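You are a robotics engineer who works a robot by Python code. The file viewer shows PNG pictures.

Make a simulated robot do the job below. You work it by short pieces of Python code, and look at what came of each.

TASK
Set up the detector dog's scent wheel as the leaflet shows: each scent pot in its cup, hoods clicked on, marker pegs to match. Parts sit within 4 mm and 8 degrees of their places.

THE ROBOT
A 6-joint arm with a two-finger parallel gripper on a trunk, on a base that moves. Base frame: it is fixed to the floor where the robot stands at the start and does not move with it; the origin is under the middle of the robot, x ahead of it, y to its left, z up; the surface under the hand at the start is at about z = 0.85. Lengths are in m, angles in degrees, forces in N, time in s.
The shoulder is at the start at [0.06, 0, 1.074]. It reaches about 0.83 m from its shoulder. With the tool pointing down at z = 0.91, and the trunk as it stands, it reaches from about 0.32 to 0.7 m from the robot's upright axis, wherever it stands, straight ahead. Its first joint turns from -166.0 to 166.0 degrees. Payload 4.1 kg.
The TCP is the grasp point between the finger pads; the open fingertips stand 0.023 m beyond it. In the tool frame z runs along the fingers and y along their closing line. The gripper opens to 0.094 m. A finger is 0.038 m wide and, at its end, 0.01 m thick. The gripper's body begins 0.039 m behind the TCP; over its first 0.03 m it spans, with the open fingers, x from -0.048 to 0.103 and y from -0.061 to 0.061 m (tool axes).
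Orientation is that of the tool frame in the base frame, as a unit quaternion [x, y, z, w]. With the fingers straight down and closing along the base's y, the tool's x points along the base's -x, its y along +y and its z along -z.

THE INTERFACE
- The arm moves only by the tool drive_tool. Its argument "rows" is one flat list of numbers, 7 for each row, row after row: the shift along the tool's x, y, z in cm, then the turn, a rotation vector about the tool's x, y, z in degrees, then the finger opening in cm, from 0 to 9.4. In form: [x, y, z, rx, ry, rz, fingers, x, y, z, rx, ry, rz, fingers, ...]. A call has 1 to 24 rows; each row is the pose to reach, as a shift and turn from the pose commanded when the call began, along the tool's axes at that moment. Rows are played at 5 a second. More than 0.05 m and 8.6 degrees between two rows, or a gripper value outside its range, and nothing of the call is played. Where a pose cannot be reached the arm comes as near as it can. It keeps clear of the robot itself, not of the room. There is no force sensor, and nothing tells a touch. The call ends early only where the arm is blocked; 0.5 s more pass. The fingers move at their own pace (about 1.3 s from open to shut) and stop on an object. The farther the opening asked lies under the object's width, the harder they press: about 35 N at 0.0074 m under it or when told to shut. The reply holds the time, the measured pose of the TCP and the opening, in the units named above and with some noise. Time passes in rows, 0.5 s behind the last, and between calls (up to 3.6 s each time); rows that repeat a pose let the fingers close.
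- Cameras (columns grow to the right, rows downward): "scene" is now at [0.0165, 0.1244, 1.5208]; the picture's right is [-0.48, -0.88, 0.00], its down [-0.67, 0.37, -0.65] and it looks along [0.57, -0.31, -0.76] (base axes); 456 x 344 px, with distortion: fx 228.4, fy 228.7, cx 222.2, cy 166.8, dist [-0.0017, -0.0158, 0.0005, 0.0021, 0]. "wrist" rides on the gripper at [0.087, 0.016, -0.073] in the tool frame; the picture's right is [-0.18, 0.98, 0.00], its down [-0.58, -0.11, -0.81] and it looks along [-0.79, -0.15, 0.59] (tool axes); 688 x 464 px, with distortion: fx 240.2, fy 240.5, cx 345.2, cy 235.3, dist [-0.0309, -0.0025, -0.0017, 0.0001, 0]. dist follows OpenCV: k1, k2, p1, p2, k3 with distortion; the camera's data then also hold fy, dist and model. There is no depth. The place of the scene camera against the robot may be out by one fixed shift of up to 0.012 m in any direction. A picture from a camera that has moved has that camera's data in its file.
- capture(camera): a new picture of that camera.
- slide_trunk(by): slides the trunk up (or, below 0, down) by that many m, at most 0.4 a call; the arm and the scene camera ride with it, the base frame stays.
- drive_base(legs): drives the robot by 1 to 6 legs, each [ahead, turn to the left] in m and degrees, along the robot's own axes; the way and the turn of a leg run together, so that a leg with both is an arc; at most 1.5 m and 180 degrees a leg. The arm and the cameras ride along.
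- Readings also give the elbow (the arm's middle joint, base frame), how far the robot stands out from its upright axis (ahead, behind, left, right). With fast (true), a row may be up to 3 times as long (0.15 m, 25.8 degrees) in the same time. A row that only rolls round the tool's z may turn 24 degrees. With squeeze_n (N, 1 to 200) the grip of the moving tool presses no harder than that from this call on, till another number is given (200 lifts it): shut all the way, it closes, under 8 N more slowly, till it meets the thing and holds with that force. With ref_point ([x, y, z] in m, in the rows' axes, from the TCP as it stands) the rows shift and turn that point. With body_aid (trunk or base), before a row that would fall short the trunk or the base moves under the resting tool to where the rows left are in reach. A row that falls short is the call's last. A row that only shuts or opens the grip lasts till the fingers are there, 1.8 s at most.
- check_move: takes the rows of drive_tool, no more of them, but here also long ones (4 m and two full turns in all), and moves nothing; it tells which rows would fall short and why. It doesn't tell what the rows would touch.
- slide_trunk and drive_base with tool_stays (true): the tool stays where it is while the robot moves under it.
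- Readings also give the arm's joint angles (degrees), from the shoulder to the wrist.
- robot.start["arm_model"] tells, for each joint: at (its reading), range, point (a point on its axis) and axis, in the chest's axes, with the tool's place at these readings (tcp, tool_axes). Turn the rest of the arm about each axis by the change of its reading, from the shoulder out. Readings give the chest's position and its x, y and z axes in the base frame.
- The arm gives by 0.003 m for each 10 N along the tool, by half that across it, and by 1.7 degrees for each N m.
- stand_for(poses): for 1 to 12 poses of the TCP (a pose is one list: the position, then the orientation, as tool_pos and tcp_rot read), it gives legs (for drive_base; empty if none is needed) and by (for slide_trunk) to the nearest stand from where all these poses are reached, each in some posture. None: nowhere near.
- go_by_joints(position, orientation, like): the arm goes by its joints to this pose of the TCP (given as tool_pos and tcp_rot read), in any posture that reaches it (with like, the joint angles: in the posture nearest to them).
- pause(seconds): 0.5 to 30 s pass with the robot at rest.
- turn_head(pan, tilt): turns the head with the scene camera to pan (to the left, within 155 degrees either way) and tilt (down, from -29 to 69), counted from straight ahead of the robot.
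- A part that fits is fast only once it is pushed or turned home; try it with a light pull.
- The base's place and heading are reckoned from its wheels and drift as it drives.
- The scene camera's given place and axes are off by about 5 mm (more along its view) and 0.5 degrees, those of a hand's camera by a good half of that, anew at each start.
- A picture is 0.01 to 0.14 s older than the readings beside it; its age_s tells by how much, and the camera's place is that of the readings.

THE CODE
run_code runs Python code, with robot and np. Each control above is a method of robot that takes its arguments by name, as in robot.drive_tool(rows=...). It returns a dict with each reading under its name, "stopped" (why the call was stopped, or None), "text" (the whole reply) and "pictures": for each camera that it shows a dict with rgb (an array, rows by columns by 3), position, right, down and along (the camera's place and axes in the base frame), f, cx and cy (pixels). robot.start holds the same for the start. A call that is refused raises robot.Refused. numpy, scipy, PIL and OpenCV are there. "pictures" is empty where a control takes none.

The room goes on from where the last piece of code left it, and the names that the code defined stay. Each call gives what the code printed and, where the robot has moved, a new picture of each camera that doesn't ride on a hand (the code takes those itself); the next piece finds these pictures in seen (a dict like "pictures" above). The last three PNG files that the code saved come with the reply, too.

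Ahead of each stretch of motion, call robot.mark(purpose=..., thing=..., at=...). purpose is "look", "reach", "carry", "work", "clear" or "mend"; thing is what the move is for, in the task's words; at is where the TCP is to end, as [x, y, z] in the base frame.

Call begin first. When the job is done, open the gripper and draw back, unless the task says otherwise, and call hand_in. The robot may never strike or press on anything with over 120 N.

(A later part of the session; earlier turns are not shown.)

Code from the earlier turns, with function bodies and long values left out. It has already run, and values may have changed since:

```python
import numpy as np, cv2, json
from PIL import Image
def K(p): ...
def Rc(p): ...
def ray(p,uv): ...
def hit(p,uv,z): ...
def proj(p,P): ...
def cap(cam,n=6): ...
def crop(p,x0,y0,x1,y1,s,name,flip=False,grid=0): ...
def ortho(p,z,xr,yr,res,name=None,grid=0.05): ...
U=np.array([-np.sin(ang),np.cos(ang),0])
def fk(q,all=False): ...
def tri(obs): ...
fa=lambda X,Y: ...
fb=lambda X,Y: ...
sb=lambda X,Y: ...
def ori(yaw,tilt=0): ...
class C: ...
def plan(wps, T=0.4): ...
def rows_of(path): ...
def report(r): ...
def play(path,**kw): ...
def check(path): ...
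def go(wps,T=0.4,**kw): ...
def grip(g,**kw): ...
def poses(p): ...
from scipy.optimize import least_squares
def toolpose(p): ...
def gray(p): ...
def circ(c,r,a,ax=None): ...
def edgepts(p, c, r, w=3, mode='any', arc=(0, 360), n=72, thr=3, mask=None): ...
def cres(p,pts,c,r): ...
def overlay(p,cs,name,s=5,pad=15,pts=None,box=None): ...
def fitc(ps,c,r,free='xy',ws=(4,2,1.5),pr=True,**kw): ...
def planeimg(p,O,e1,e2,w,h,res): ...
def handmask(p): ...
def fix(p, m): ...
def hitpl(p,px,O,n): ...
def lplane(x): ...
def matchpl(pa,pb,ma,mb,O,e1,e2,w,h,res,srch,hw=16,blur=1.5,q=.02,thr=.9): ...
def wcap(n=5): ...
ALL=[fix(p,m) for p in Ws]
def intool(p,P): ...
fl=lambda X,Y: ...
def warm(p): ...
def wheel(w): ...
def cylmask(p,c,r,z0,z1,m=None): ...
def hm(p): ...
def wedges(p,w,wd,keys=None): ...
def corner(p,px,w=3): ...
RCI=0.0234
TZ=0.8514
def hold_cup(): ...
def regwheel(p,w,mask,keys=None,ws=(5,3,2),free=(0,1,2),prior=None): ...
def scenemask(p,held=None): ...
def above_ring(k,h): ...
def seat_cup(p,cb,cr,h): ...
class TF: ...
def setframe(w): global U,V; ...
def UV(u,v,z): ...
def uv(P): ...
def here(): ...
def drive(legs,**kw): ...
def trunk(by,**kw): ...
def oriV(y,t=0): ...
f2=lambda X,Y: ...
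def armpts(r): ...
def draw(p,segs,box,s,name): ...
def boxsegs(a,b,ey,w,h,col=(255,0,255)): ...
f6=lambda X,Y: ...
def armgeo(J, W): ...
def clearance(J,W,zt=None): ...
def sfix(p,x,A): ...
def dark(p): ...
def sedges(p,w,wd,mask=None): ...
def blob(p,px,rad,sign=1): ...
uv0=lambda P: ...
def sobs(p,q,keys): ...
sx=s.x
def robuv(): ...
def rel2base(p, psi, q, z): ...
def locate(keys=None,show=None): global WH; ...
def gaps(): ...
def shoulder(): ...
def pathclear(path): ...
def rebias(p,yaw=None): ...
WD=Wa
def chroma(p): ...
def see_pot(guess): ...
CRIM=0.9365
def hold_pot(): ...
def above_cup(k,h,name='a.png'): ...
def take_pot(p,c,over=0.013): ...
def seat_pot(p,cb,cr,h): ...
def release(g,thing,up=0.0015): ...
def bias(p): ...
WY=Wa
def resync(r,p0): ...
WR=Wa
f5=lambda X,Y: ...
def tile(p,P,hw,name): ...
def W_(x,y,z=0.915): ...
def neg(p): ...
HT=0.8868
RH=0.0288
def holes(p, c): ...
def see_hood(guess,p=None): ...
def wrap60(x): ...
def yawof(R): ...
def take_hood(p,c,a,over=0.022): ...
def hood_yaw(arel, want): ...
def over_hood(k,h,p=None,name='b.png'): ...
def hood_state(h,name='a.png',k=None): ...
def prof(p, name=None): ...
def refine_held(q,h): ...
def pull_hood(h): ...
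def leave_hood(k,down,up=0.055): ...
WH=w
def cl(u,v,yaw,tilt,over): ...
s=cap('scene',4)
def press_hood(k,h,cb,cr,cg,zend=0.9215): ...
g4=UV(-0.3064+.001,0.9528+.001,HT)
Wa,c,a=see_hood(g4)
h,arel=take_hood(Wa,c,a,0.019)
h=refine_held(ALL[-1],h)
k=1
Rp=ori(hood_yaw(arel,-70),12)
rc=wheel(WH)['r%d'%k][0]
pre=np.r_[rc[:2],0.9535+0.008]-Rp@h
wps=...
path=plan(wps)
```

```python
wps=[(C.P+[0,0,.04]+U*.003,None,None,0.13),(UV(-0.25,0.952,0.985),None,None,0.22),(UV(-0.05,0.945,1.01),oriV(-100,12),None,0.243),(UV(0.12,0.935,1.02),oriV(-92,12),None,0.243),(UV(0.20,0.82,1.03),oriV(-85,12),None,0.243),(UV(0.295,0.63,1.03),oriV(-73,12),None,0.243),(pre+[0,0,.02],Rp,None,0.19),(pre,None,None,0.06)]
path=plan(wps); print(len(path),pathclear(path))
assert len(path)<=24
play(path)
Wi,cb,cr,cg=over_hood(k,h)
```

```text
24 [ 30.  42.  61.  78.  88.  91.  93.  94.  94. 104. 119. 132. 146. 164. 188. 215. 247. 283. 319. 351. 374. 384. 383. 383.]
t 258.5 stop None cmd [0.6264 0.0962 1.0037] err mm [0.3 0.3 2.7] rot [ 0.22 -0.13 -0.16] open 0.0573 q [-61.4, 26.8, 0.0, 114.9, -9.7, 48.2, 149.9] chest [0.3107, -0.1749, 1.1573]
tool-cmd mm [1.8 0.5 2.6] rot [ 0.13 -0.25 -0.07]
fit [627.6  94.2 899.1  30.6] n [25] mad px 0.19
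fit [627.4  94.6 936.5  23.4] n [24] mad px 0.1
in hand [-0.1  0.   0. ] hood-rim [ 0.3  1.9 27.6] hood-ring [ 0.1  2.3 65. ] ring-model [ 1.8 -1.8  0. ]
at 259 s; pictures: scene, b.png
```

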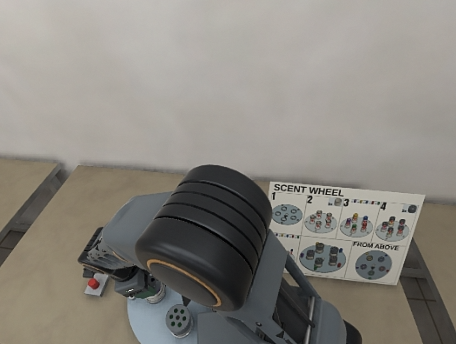

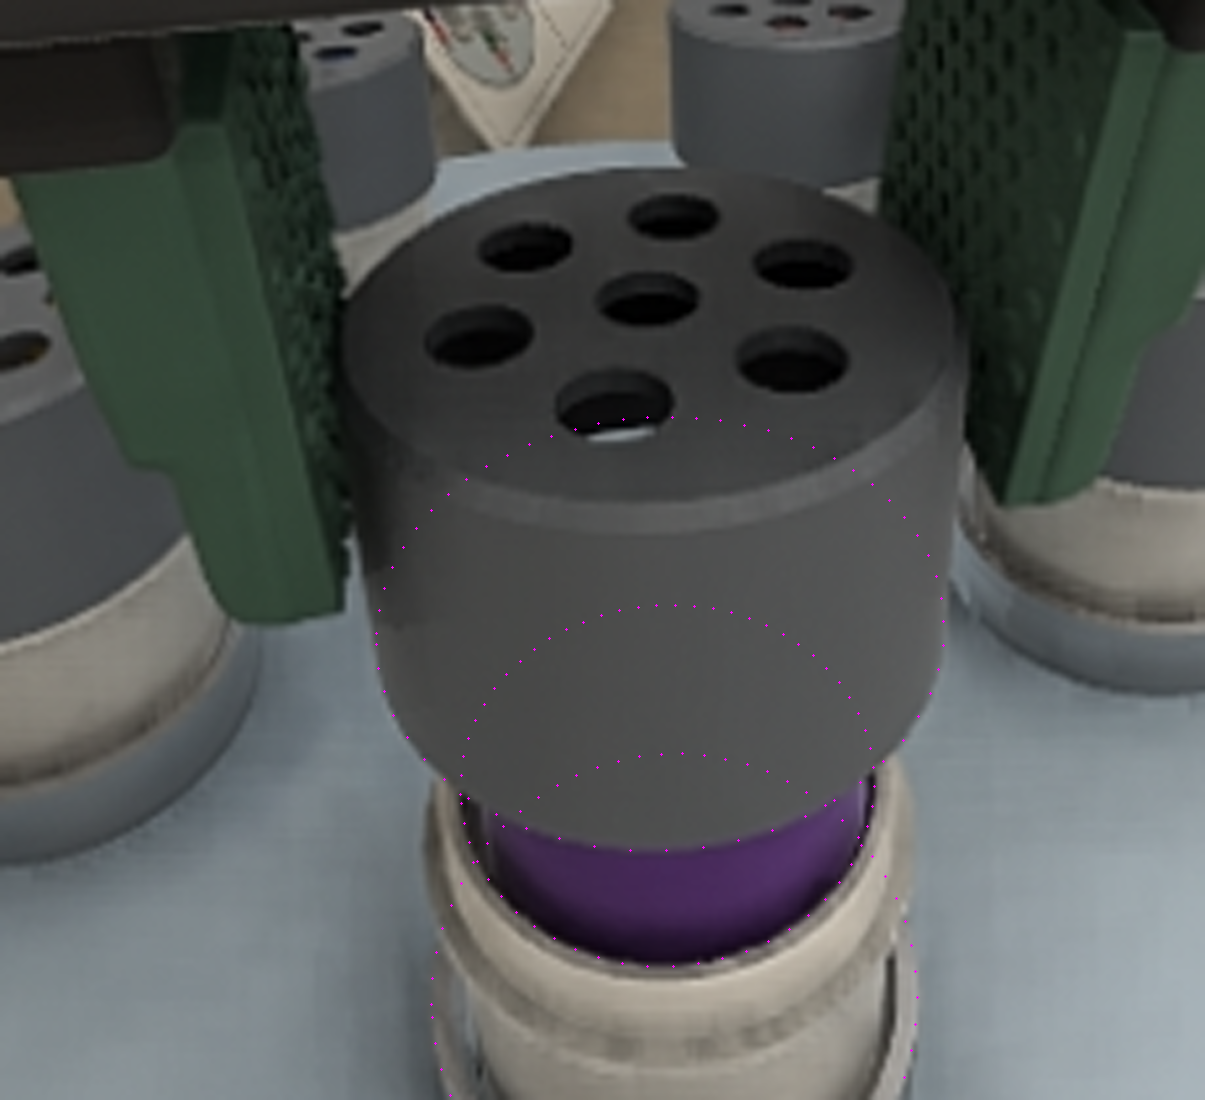

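```python
def joint(p,cg,cr):
    E1=edgepts(warm(p),cg,.0306,2,mode='out',thr=3,arc=(-62,62)); E2=edgepts(p,cr,RCI,2,mode='in',thr=3,arc=(-62,62))
    def f(v): return np.r_[cres(p,E1,cg+v/1000,.0306),cres(p,E2,np.r_[cg[:2],CRIM]+v/1000,RCI)]
    s=least_squares(f,np.zeros(3)+1e-3,loss='cauchy',f_scale=.3); print('joint',s.x.round(2),np.median(abs(s.fun)).round(3)); return cg+s.x/1000
cj=joint(Wi,cg,cr); print(((cb-cj)*1000).round(1))
print(fitc(Wi,cr,RCI,'xyz',ws=(2,),mode='in',thr=3,arc=(-62,62))[0])
print(fitc(warm(Wi),cg,.0306,'xyz',ws=(2,),mode='out',thr=3,arc=(-62,62))[0])
print(fitc(neg(Wi),cb,RH,'xyz',ws=(2,),mode='any',thr=1.5,arc=(-60,60))[0],cb)
a2,cc,rr=holes(Wi,cb+[0,0,HT-TZ]); print(cc,rr)
p2=wcap(8); Wi2,cb2,cr2,cg2=over_hood(k,h,p2)
```

```text
joint [-0.2  -0.41 -1.19] 0.227
[ 0.3  2.7 66.2]
fit [627.6  95.8 938.7  23.4] n [25] mad px 0.07
[0.62757162 0.09583772 0.93868462]
fit [627.8  95.3 902.   30.6] n [25] mad px 0.08
[0.62780773 0.0952931  0.9019632 ]
fit [627.4  94.7 961.6  28.8] n [23] mad px 0.15
[0.62743669 0.09474646 0.9615677 ] [0.62770045 0.09650475 0.96410243]
[0.6274904  0.09640597 0.99950243] 0.01567585090657637
tool-cmd mm [1.8 0.5 2.6] rot [ 0.13 -0.25 -0.07]
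fit [627.6  94.2 899.1  30.6] n [25] mad px 0.12
fit [627.4  94.6 936.5  23.4] n [24] mad px 0.09
in hand [-0.3  0.   0. ] hood-rim [ 0.2  1.9 27.6] hood-ring [-0.1  2.3 65. ] ring-model [ 1.8 -1.8  0. ]
at 259 s; pictures: b.png
```

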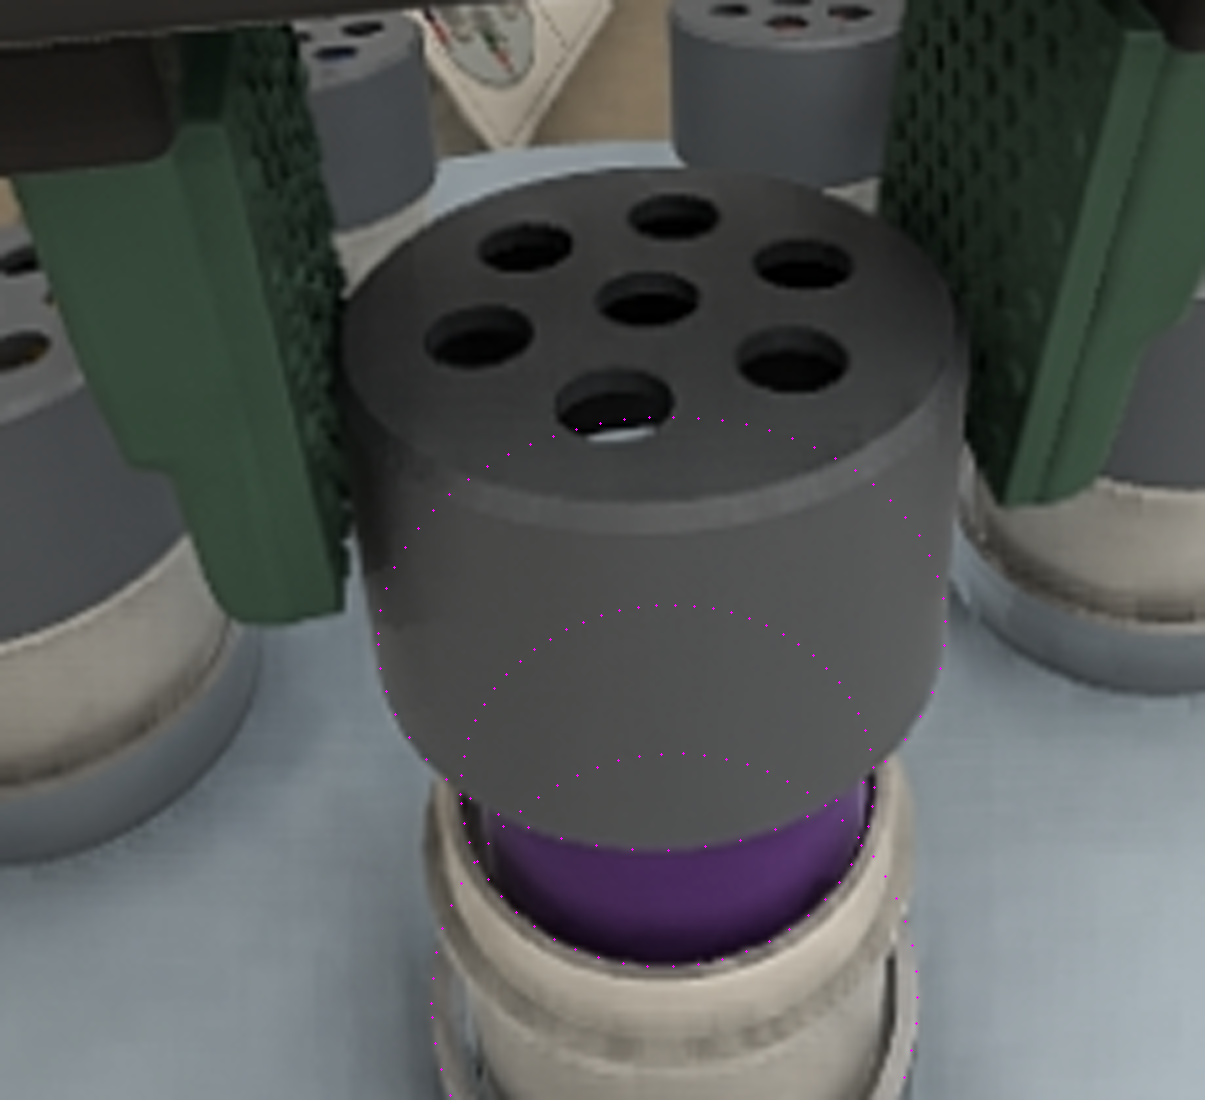

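```python
q=press_hood(k,h,cb-[0,0,.001],cr+[0,.0008,0],cg+[0,.0008,0])
```

```text
t 260.4 stop None cmd [0.6261 0.0949 0.9621] err mm [-0.1  1.9 10.1] rot [ 0.07 -0.12 -0.08] open 0.0573 q [-61.3, 31.7, 0.0, 114.7, -10.5, 43.5, 151.0] chest [0.309, -0.1755, 1.1593]
tool-cmd mm [0.1 1.  9.6] rot [ 0.26 -0.29 -0.05]
foot z 0.9295 cmd foot z 0.9199 top in hand [ 1.1 -0.7  6.7] pitch 15.72
[(62.08, -19), (67.41, 7), (69.49, 9), (95.03, 5), (97.48, -24)]
at 260 s; pictures: scene, a.png
```

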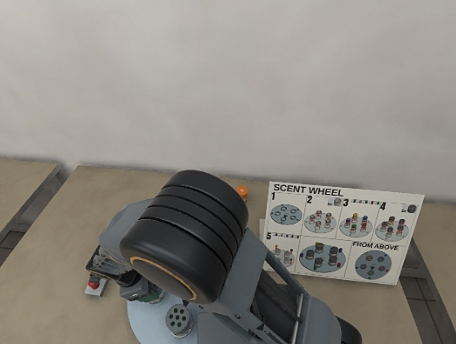

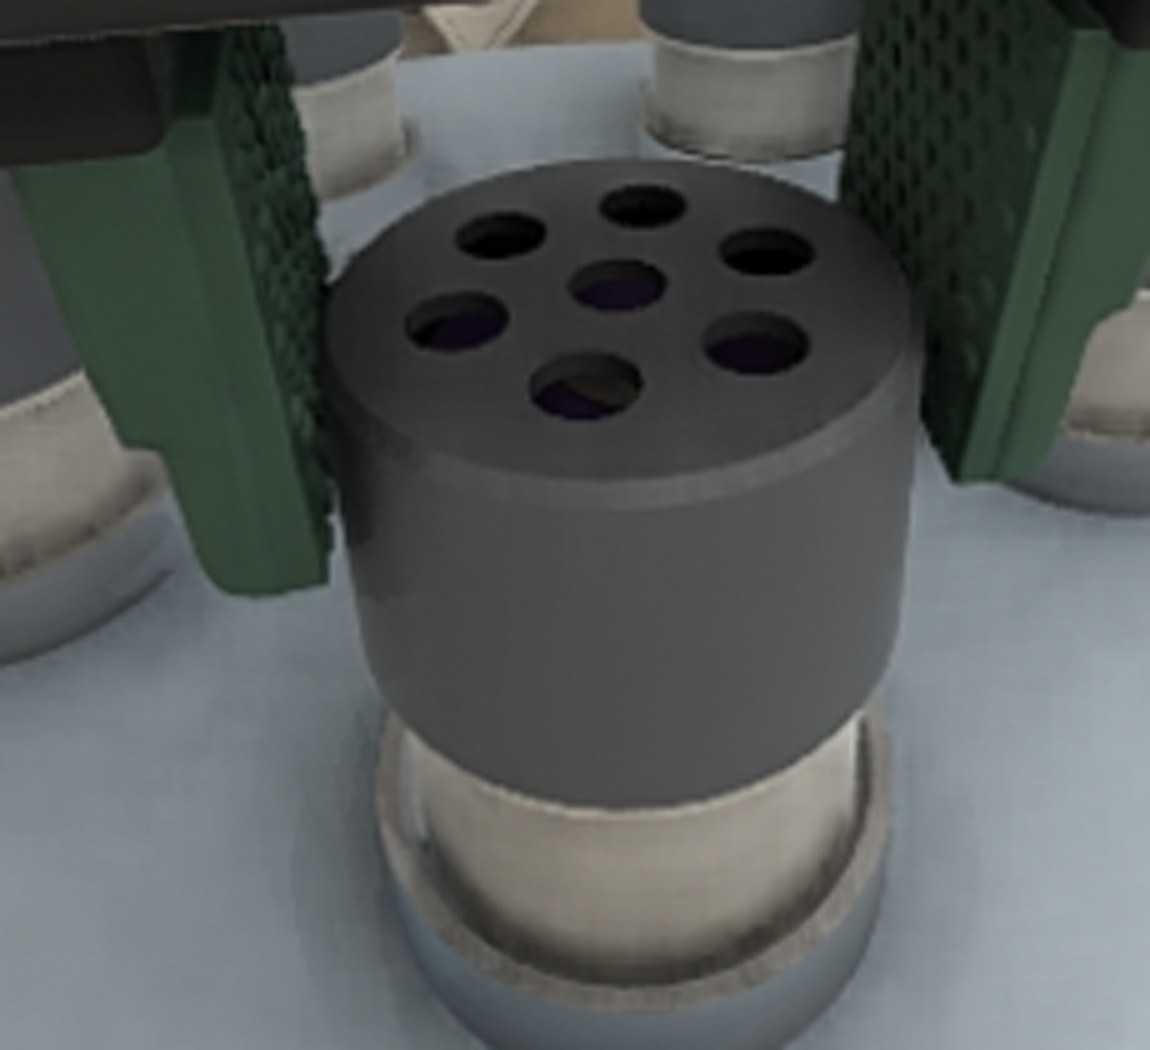

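```python
q=pull_hood(h)
```

```text
t 261.3 stop None cmd [0.6261 0.0949 0.9733] err mm [ 0.6  0.6 -0. ] rot [ 0.39 -0.26  0.1 ] open 0.0573 q [-61.2, 30.8, 0.0, 115.3, -10.4, 43.5, 150.8] chest [0.3105, -0.1751, 1.1579]
tool-cmd mm [0.2 1.7 0.4] rot [ 0.49 -0.22 -0.03]
foot z 0.9315 cmd foot z 0.9311 top in hand [ 1.1 -0.7  6.8] pitch 15.7
[(63.94, 11), (65.98, 9), (95.03, 5), (97.72, -29)]
at 261 s; pictures: scene, b.png
```

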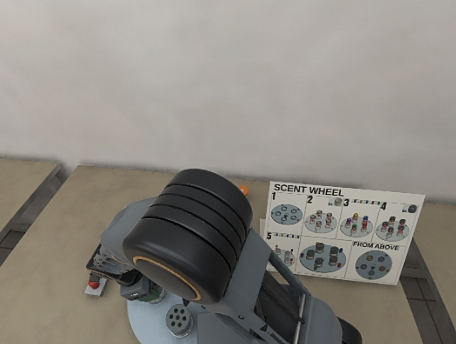

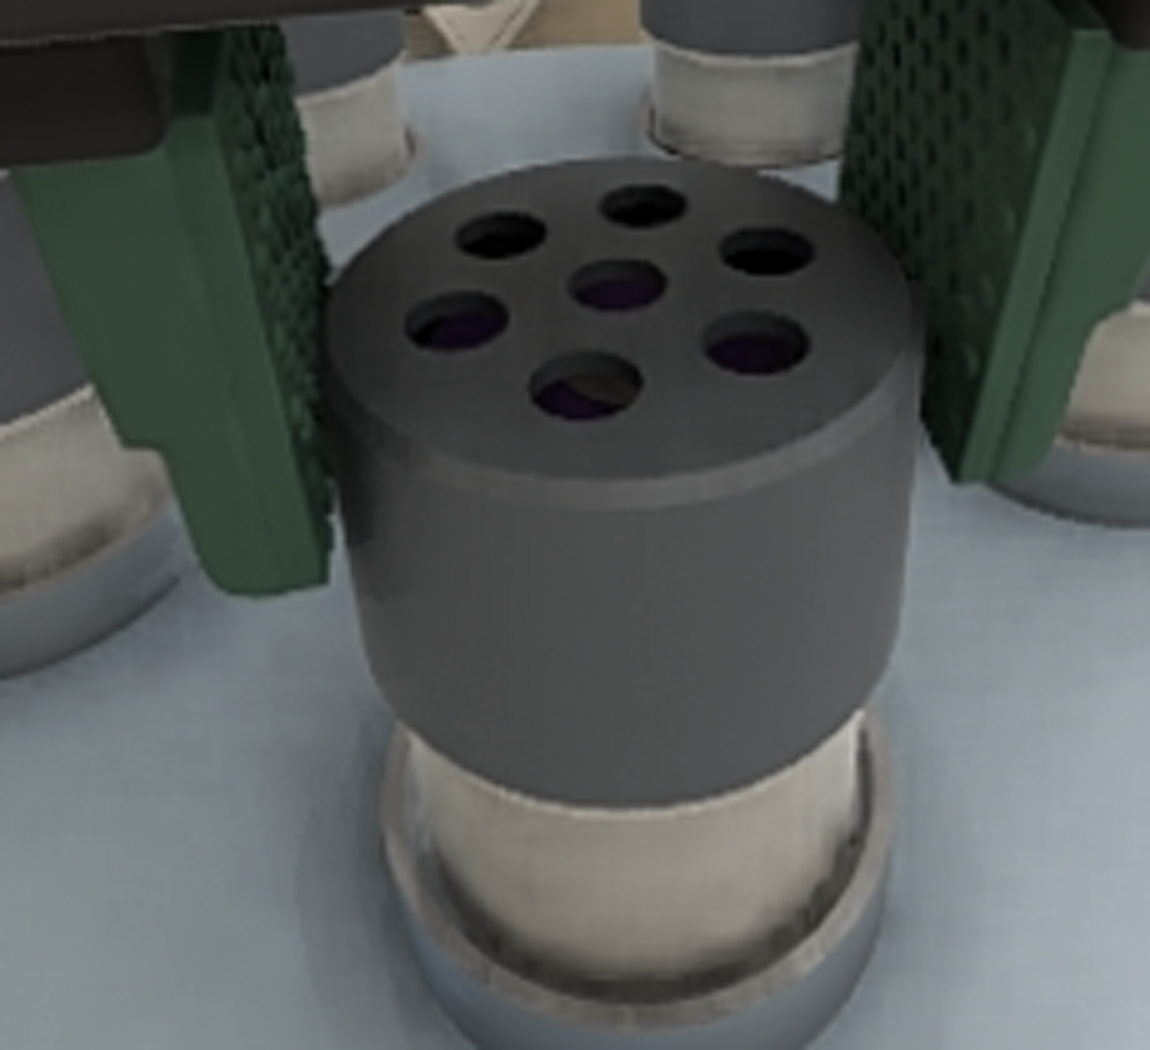

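```python
q=leave_hood(k,0.0038)
Ssc=s
crop(Ssc,70,205,150,305,11,'a.png',grid=10)
Image.fromarray(WY['rgb']).resize((1376,928),Image.LANCZOS).save('b.png')
Image.fromarray(WR['rgb']).resize((1376,928),Image.LANCZOS).save('c.png')
for nm in ['WY','WR','WD','WB','WG']:
    p_=globals()[nm]; print(nm,p_['r']['t'],p_['Pt'].round(3),p_['r']['robot x, y, heading'])
```

```text
t 262.0 stop None cmd [0.6261 0.0949 0.9695] err mm [0.1 0.9 1.9] rot [ 0.39 -0.26  0.1 ] open 0.0574 q [-61.2, 31.2, 0.0, 115.3, -10.4, 43.1, 150.8] chest [0.3106, -0.1751, 1.1582]
t 262.7 stop None cmd [0.6261 0.0949 0.9695] err mm [ 0.7 -0.9  1.6] rot [ 0.39 -0.26  0.1 ] open 0.0775 q [-61.2, 31.3, 0.0, 115.4, -10.5, 42.9, 150.9] chest [0.3106, -0.1753, 1.1581]
tool-cmd mm [ 0.8 -0.2  0.2] rot [ 0.55 -0.25 -0.07]
[(67.62, 9), (94.03, 8), (96.43, -27)]
WY 107.9 [0.6   0.31  0.953] [0.3188, -0.1725, -8.1]
WR 145.9 [0.906 0.287 0.958] [0.4002, 0.2942, -17.3]
WD 83.9 [0.785 0.368 0.95 ] [0.3188, -0.1725, -8.1]
WB 161.6 [1.064 0.104 0.957] [0.4002, 0.2942, -17.3]
WG 123.7 [ 0.301 -0.522  0.953] [0.1086, -0.1429, -8.3]
at 263 s; pictures: scene, a.png, b.png, c.png
```

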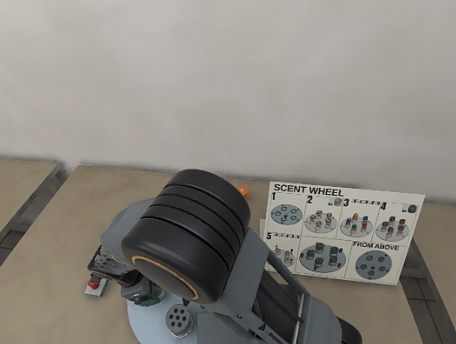

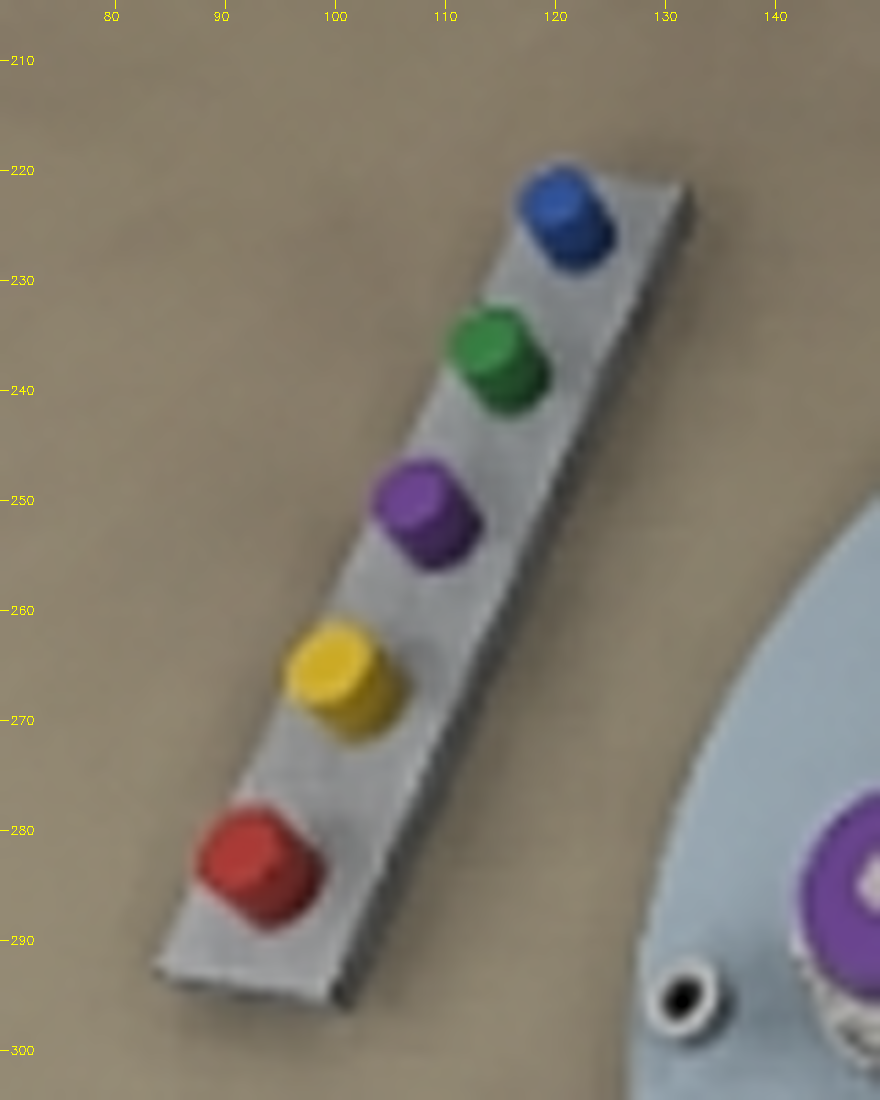

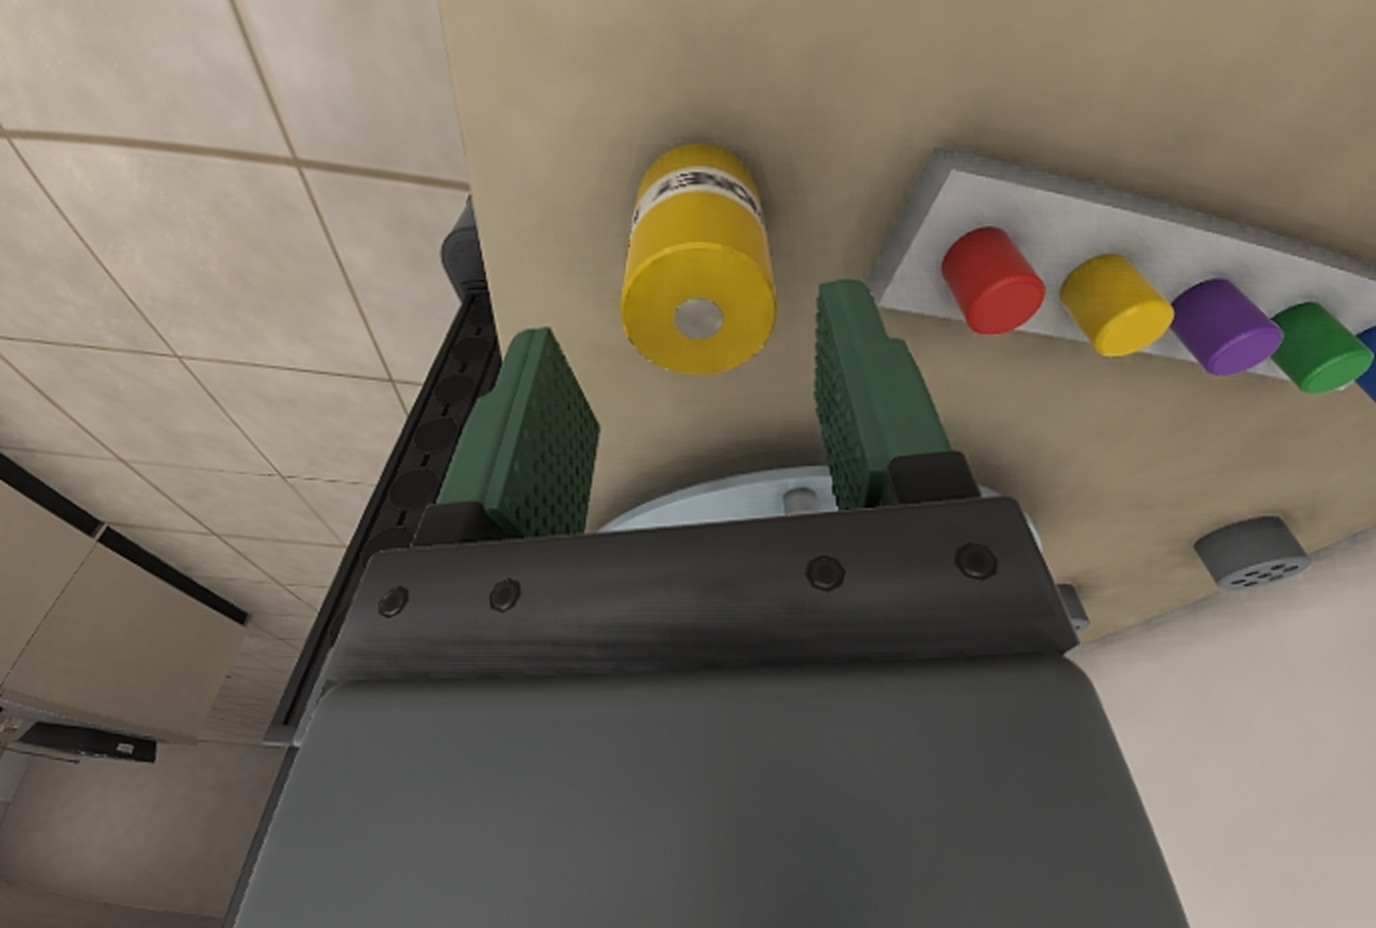

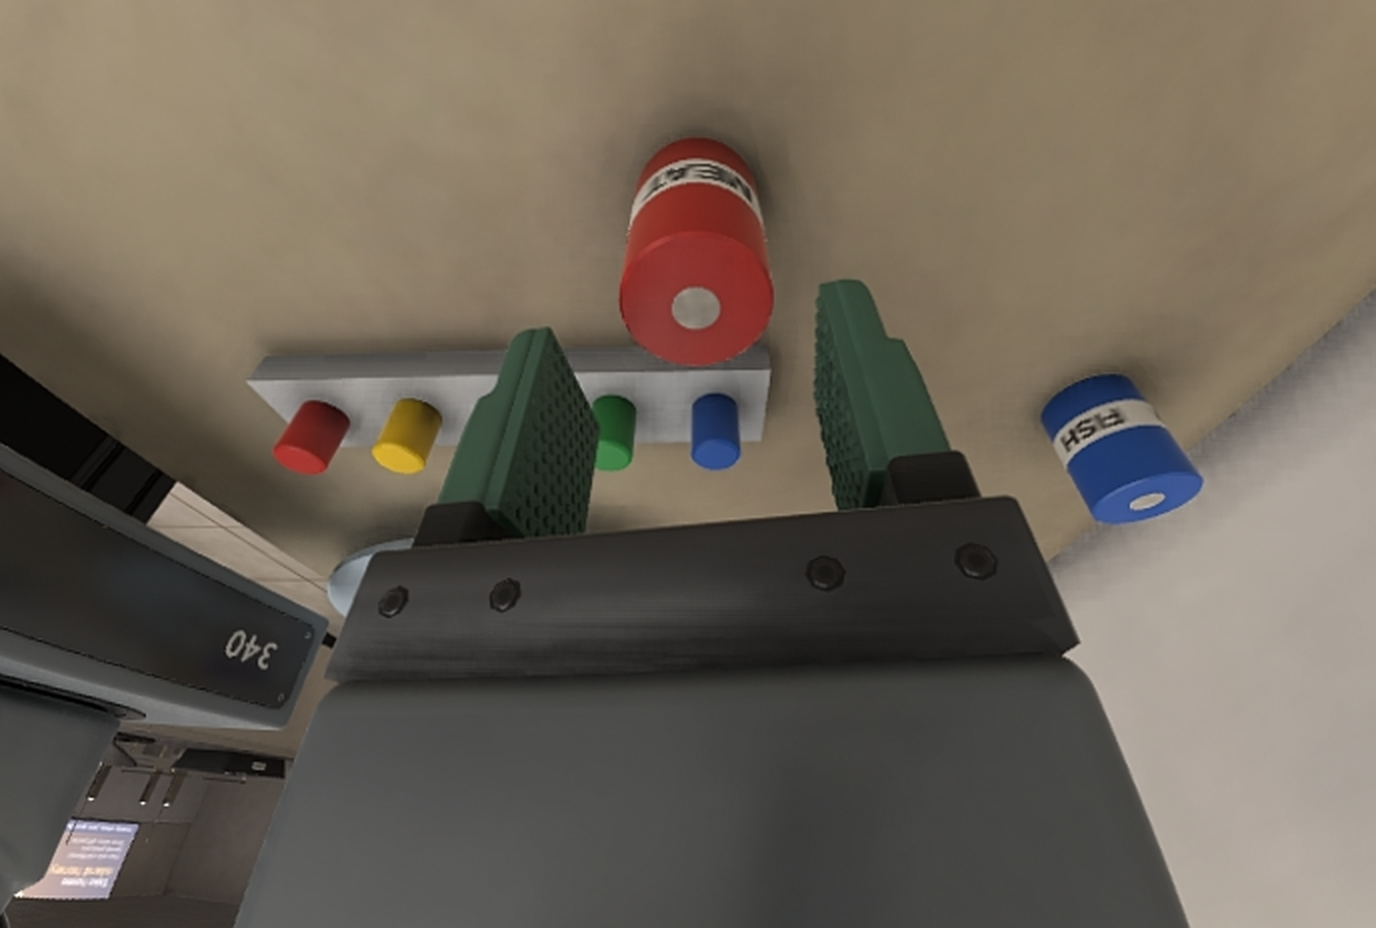

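```python
Image.fromarray(WD['rgb']).resize((1376,928),Image.LANCZOS).save('b.png')
crop(WY,430,60,688,210,5,'a.png',grid=10)
A_=np.array(C.last['chest axes']).T; Sq=sfix(Ssc,sx,A_)
pxs={'blue':(119.6,223.1),'green':(113.7,235.9),'purple':(107.1,250.0),'yellow':(99.6,265.2),'red':(91.4,282.0)}
for z in (0.885,0.89,0.895):
    print(z,{k:uv(hit(Sq,np.array(v),z))[:2].tolist() for k,v in pxs.items()})
```

```text
0.885 {'blue': [0.5196, 0.7638], 'green': [0.519, 0.7137], 'purple': [0.5188, 0.6631], 'yellow': [0.5199, 0.6131], 'red': [0.5209, 0.5626]}
0.89 {'blue': [0.5168, 0.7612], 'green': [0.5162, 0.7114], 'purple': [0.5159, 0.6611], 'yellow': [0.517, 0.6114], 'red': [0.518, 0.5613]}
0.895 {'blue': [0.5139, 0.7585], 'green': [0.5133, 0.7091], 'purple': [0.5131, 0.6592], 'yellow': [0.5142, 0.6098], 'red': [0.5151, 0.56]}
at 263 s; pictures: b.png, a.png
```

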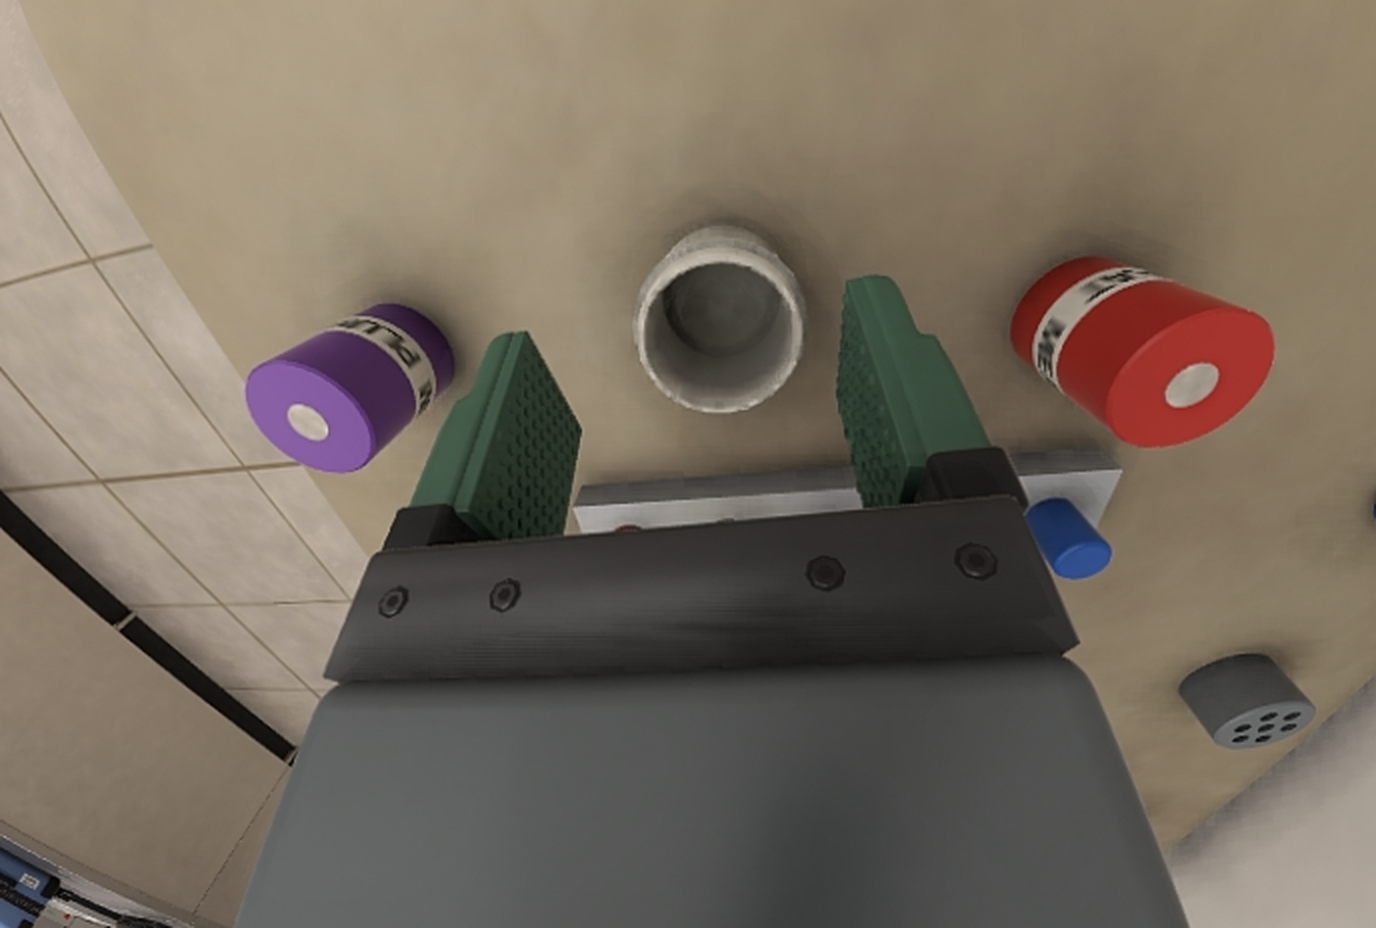

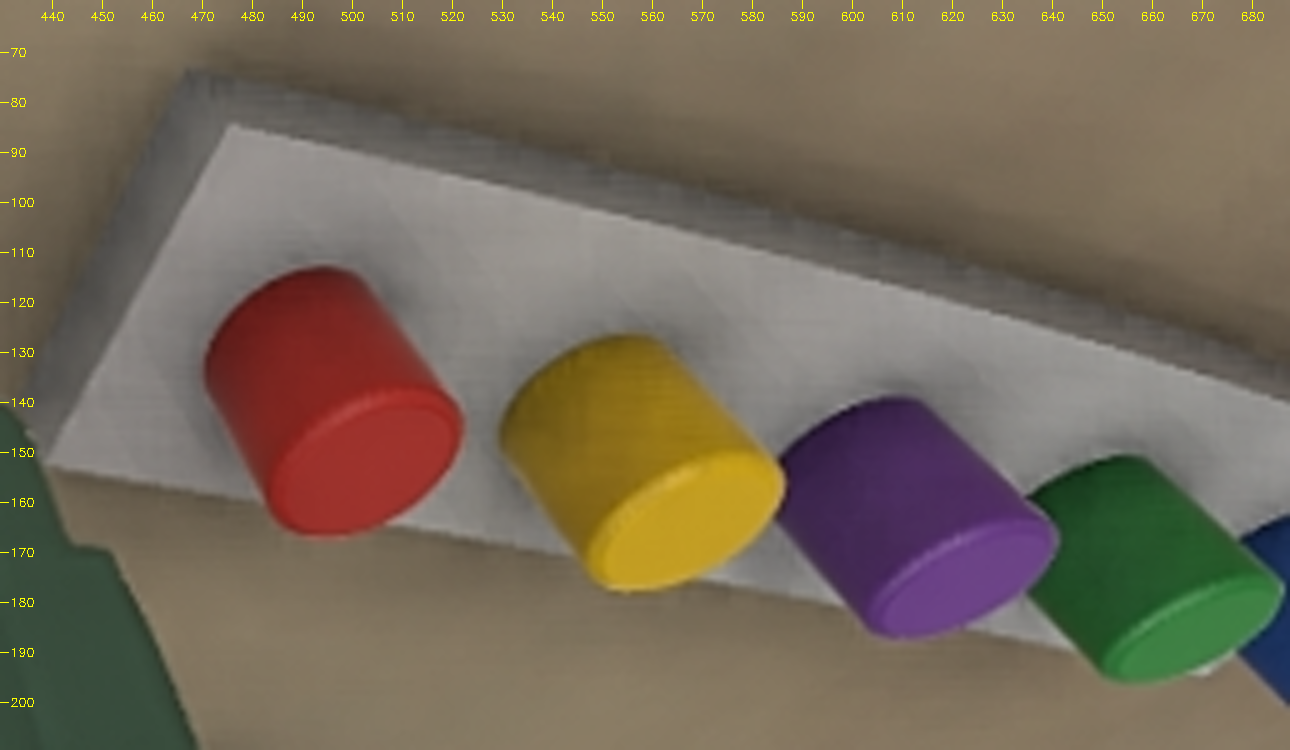

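```python
b0=hit(WY,np.array([467.5,73.3]),TZ)
zs=np.arange(.853,.89,.0002); e=[np.linalg.norm(proj(WY,np.r_[b0[:2],z])-[476,84.4]) for z in zs]; ZR=zs[np.argmin(e)]; print('rack top',ZR,min(e))
def sat(p):
    q=dict(p); q.pop('g',None); G=p['rgb'].astype(float); S=(G.max(2)-G.min(2))/(G.max(2)+10)*255
    q['rgb']=np.repeat(S[...,None],3,2).clip(0,255).astype(np.uint8); return q
Pq=sat(WY)
for nm,top,bot in [('red',(502,151.5),(489,130)),('yellow',(566.5,163.5),(549,143))]:
    cb_=hit(WY,np.array(bot),ZR)
    cb_,rb_,E=fitc(Pq,cb_,.011,'xyr',ws=(4,2,1.5),mode='out',thr=3,arc=(-75,75))
    zs=np.arange(.87,.91,.0002); e=[np.linalg.norm(proj(WY,np.r_[cb_[:2],z])-top) for z in zs]; zt=zs[np.argmin(e)]; print(nm,'top',zt,min(e))
    ct_,rt_,E=fitc(Pq,np.r_[cb_[:2],zt],rb_,'z',ws=(3,2,1.5),mode='out',thr=3,arc=(105,255))
    overlay(WY,[(cb_,rb_),(ct_,rt_)],nm+'.png',s=10)
```

```text
rack top 0.8681999999999983 0.04684901094100838
fit [694.7 284.9 868.2  11. ] n [30] mad px 0.01
red top 0.8949999999999972 0.25726630232811804
fit [694.7 284.9 896.3  11. ] n [30] mad px 0.1
fit [740.6 267.1 868.2  11. ] n [30] mad px 0.02
yellow top 0.8955999999999972 0.7252553545684569
fit [740.6 267.1 897.2  11. ] n [27] mad px 0.37
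at 263 s; pictures: red.png, yellow.png
```

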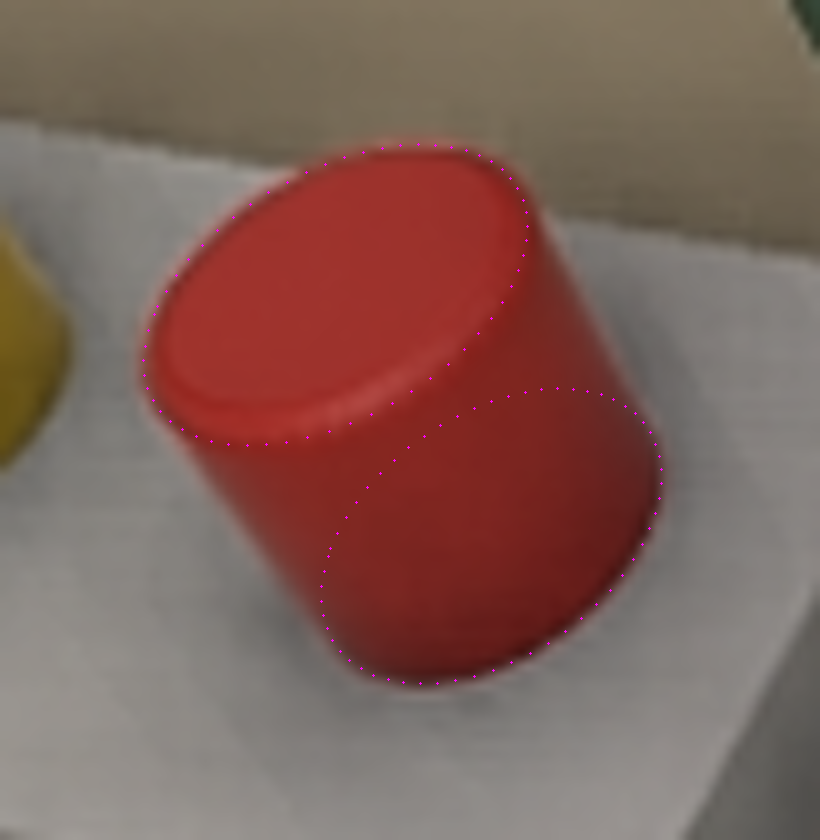

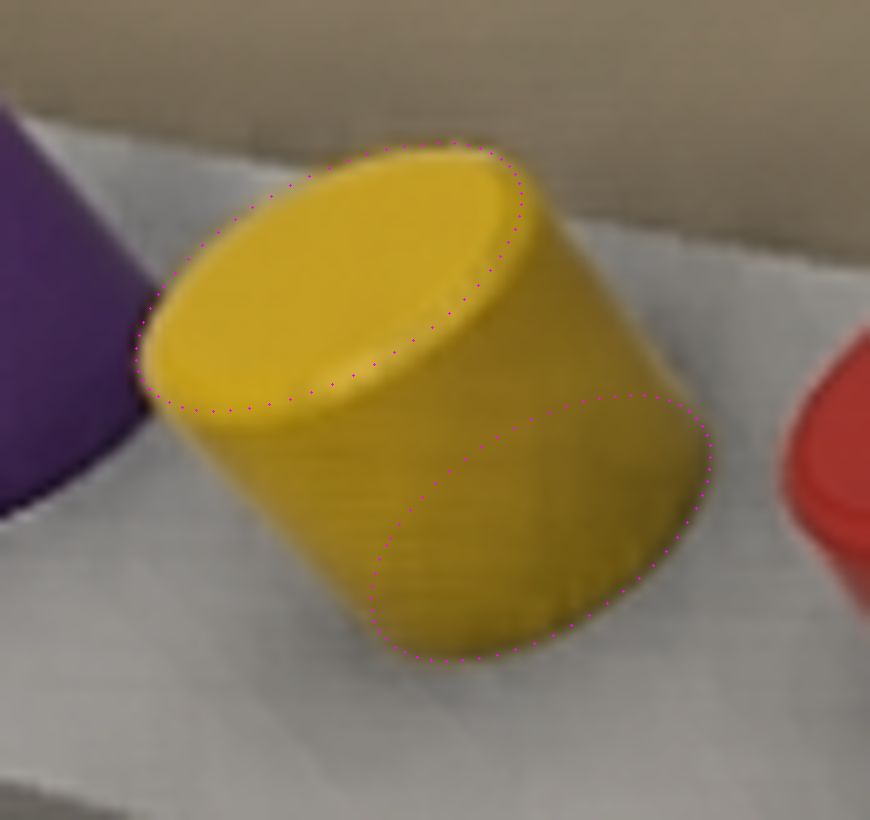

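```python
def onx(p,px,x):
    d=p['Rt'].T@ray(p,np.array(px,float))[0]; o=p['Rt'].T@(p['position']-p['Pt']); return ((o+d*(x-o[0])/d[0])*1000).round(1)
for nm,px in [('tip in',(820,290)),('tip out',(868,286)),('step in',(886,337)),('step out',(906,342)),('top out',(948,452)),('carrier out low',(964,455)),('carrier out hi',(980,497))]:
    print(nm,onx(WY,np.array(px)/2,.019),onx(WY,np.array(px)/2,.015))
print(robot.start['arm_model'])
PEG={'blue':(0.513,0.758),'green':(0.5125,0.708),'purple':(0.512,0.6585),'yellow':(0.513,0.609),'red':(0.514,0.5595)}
PT_=0.8965; ZR=0.8682; RPEG=.011
for nm in PEG:
    for z in (0.901,0.96):
        print(nm,z,check([(UV(*PEG[nm],z),oriV(-70),3.4)]))
```

```text
tip in [19.  30.7 18.6] [15.  31.7 24.4]
tip out [19.  40.5 17.5] [15.  42.1 23.2]
step in [19.  40.3  0.7] [15.  41.9  5.3]
step out [19.  43.4 -1.4] [15.  45.2  3.1]
top out [ 19.   43.2 -27.6] [ 15.   44.9 -24.8]
carrier out low [ 19.   45.2 -28.5] [ 15.   47.1 -25.7]
carrier out hi [ 19.   45.1 -36.2] [ 15.   47.  -33.9]
{'at': [56.48, 2.22, 0.0, 111.05, 0.0, 66.74, -56.48], 'range': [[-164.0, 164.0], [-84.0, 118.0], [0.0, 0.0], [2.0, 147.0], [-164.0, 164.0], [-115.0, 115.0], [-172.0, 172.0]], 'point': [[0.06, 0.0, -0.1608], [0.06, 0.0, 0.0001], [0.062, -0.003, 0.0936], [0.0867, -0.0403, 0.3106], [0.1493, -0.1347, 0.3013], [0.2655, -0.3102, 0.2108], [0.2655, -0.3102, 0.1408]], 'axis': [[0.0, 0.0, -1.0], [0.8337, 0.5522, 0.0], [0.0, 0.0, 0.0], [0.8337, 0.5522, 0.0], [0.5073, -0.7659, -0.395], [0.8337, 0.5522, -0.0001], [-0.0001, 0.0, -1.0]], 'slides': [False, False, False, False, False, False, False], 'tcp': [0.2655, -0.3102, 0.0338], 'tool_axes': [[-1.0, 0.0, 0.0001], [0.0, 1.0, 0.0], [-0.0001, 0.0, -1.0]]}
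blue 0.901 every row is in reach
blue 0.96 every row is in reach
green 0.901 every row is in reach
green 0.96 every row is in reach
purple 0.901 every row is in reach
purple 0.96 every row is in reach
yellow 0.901 every row is in reach
yellow 0.96 every row is in reach
red 0.901 every row is in reach
red 0.96 every row is in reach
at 263 s; pictures: scene
```

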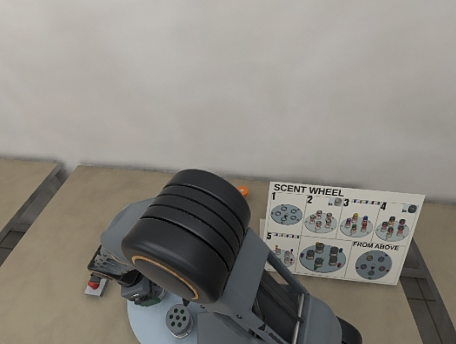

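```python
def see_peg(guess,p=None,name='a.png'):
    p=p or wcap(6); S=sat(p); g=np.r_[guess[:2],ZR]
    cb,_,E=fitc(S,g,RPEG,'xy',ws=(10,5,2),mode='out',thr=3,arc=(-75,75),pr=False)
    cb,_,E=fitc(S,cb,RPEG,'xyz',ws=(2,1.5),mode='out',thr=3,arc=(-80,80))
    ct,_,E=fitc(S,cb+[0,0,PT_-ZR],RPEG,'xyz',ws=(3,2,1.5),mode='out',thr=3,arc=(100,260))
    print('peg uv',uv(cb),uv(ct),'in tool',(intool(p,cb)*1000).round(1))
    overlay(p,[(cb,RPEG),(ct,RPEG)],name,box=(230,50,470,240),s=5)
    return p,cb,ct
g=UV(*PEG['purple'],PT_)
robot.mark(purpose='reach',thing='purple marker peg',at=(g+[0,0,.005]).tolist())
wps=[(C.P+[0,0,.034],None,None,0.12),(UV(0.40,0.60,1.0),oriV(-72,4),5.5,0.2),(g+[0,0,.066]-U*.008,oriV(-72),3.4,0.2),(g+[0,0,.039],None,None,0.08)]
path=plan(wps); print(np.array([np.r_[uv(P),g_] for P,R,g_ in path]).round(3))
play(path)
Wa,cb,ct=see_peg(g)
```

```text
[[0.32  0.557 0.975 7.8  ]
 [0.323 0.558 0.99  7.726]
 [0.339 0.567 1.001 7.245]
 [0.37  0.584 1.001 6.357]
 [0.404 0.602 0.996 5.492]
 [0.436 0.62  0.987 4.775]
 [0.468 0.638 0.976 4.13 ]
 [0.494 0.652 0.963 3.621]
 [0.507 0.658 0.95  3.407]
 [0.511 0.658 0.939 3.4  ]
 [0.512 0.658 0.936 3.4  ]]
t 265.7 stop None cmd [0.7923 0.2349 0.9355] err mm [ 2.3 -1.4  1.3] rot [ 0.41  0.07 -0.02] open 0.0338 q [-55.0, 62.9, 0.0, 60.3, 0.4, 56.6, 138.4] chest [0.3106, -0.1752, 1.1581]
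tool-cmd mm [ 1.3 -1.5  1.5] rot [ 0.48 -0.04 -0.19]
fit [792.8 235.9 869.4  11. ] n [32] mad px 0.09
fit [792.7 235.7 896.7  11. ] n [32] mad px 0.08
peg uv [0.5132 0.6585 0.8694] [0.5129 0.6586 0.8967] in tool [ 1.9 -1.  67.6]
at 266 s; pictures: scene, a.png
```

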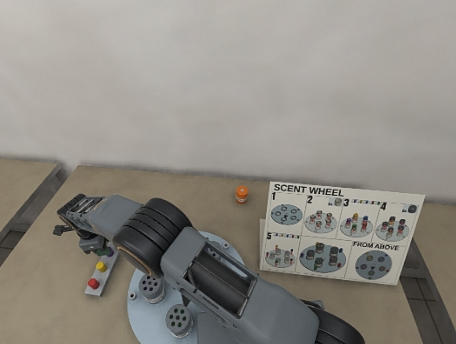

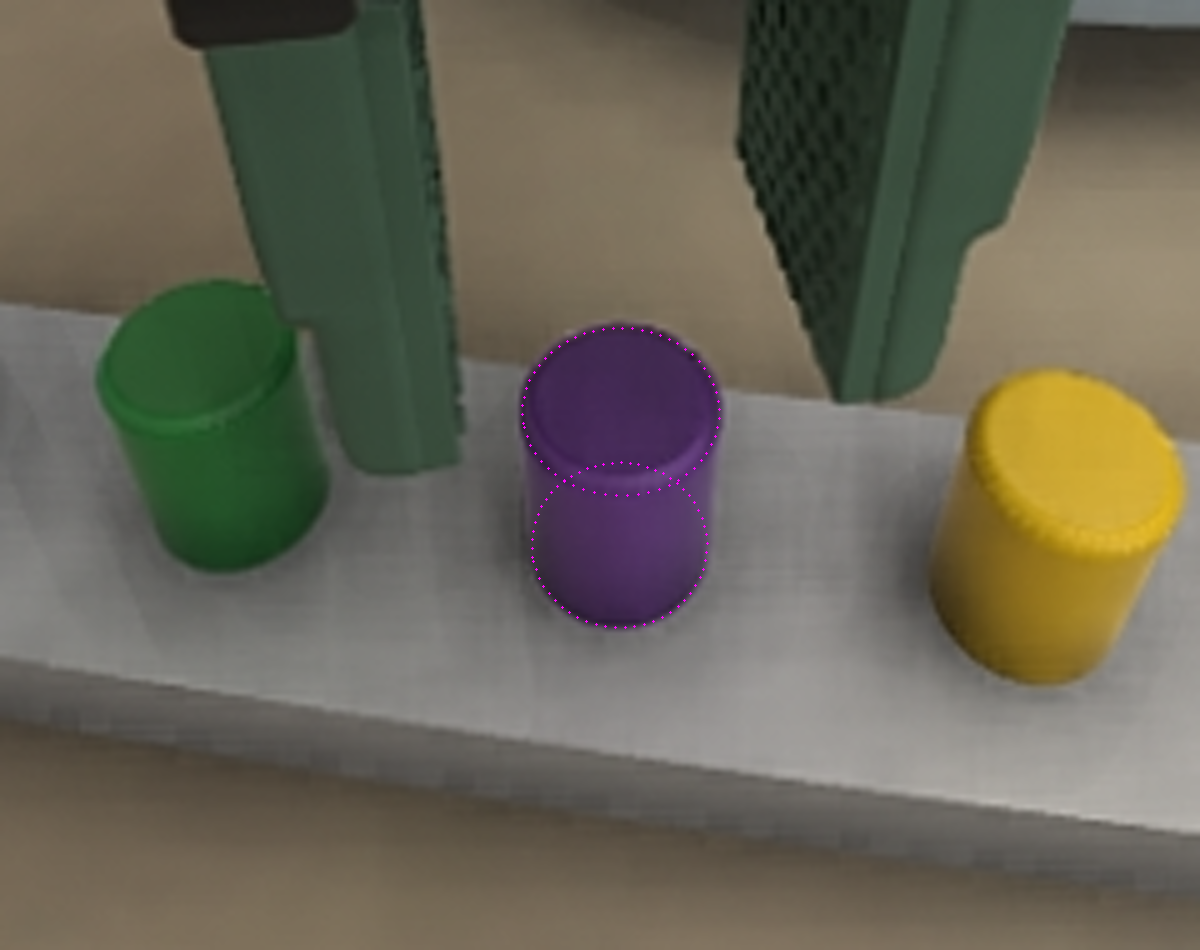

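```python
def take_peg(p,cb,ct,over=0.017,name='a.png'):
    c=(cb+ct)/2; c[2]=cb[2]*.5+ZR*.5
    zoff=0.023+0.028-over   # head's foot below the TCP
    tgt=c+[0,0,zoff]-C.R@[0,-.0006,0]-(p['Pt']-p['P'])*[1,1,.7]
    go([(C.P+(tgt-C.P)*[1,1,.3],None,None,0.06),(tgt,None,None,0.06)],T=0.3); grip(0)
    q=wcap(5); S=sat(q); c0=q['Pt']+q['Rt']@[0,-.0006,zoff]
    fb,_,E=fitc(S,c0,RPEG,'xy',ws=(5,2),mode='out',thr=3,arc=(-65,65),pr=False)
    fb,_,E=fitc(S,fb,RPEG,'xyz',ws=(2,1.5),mode='out',thr=3,arc=(-70,70))
    overlay(q,[(fb,RPEG),(fb+[0,0,.028],RPEG)],name,box=(270,70,440,240),s=6)
    h=intool(q,fb); print('held foot',(h*1000).round(1)); return q,h
Wq,h=take_peg(Wa,cb,ct)
```

```text
t 267.1 stop None cmd [0.792  0.2373 0.9018] err mm [1.2 0.9 3.5] rot [ 0.41  0.07 -0.02] open 0.0338 q [-55.3, 67.2, 0.0, 57.7, 0.4, 54.9, 138.7] chest [0.3106, -0.1752, 1.1581]
t 268.1 stop None cmd [0.792  0.2373 0.9018] err mm [ 1.9 -0.1  4.7] rot [ 0.41  0.07 -0.02] open 0.0214 q [-55.2, 67.1, 0.0, 58.0, 0.4, 54.7, 138.6] chest [0.3107, -0.1752, 1.1581]
tool-cmd mm [0.  0.5 2.9] rot [ 0.5   0.01 -0.15]
fit [791.2 237.6 869.4  11. ] n [24] mad px 0.08
held foot [-0.6 -0.8 35.2]
at 268 s; pictures: scene, a.png
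```

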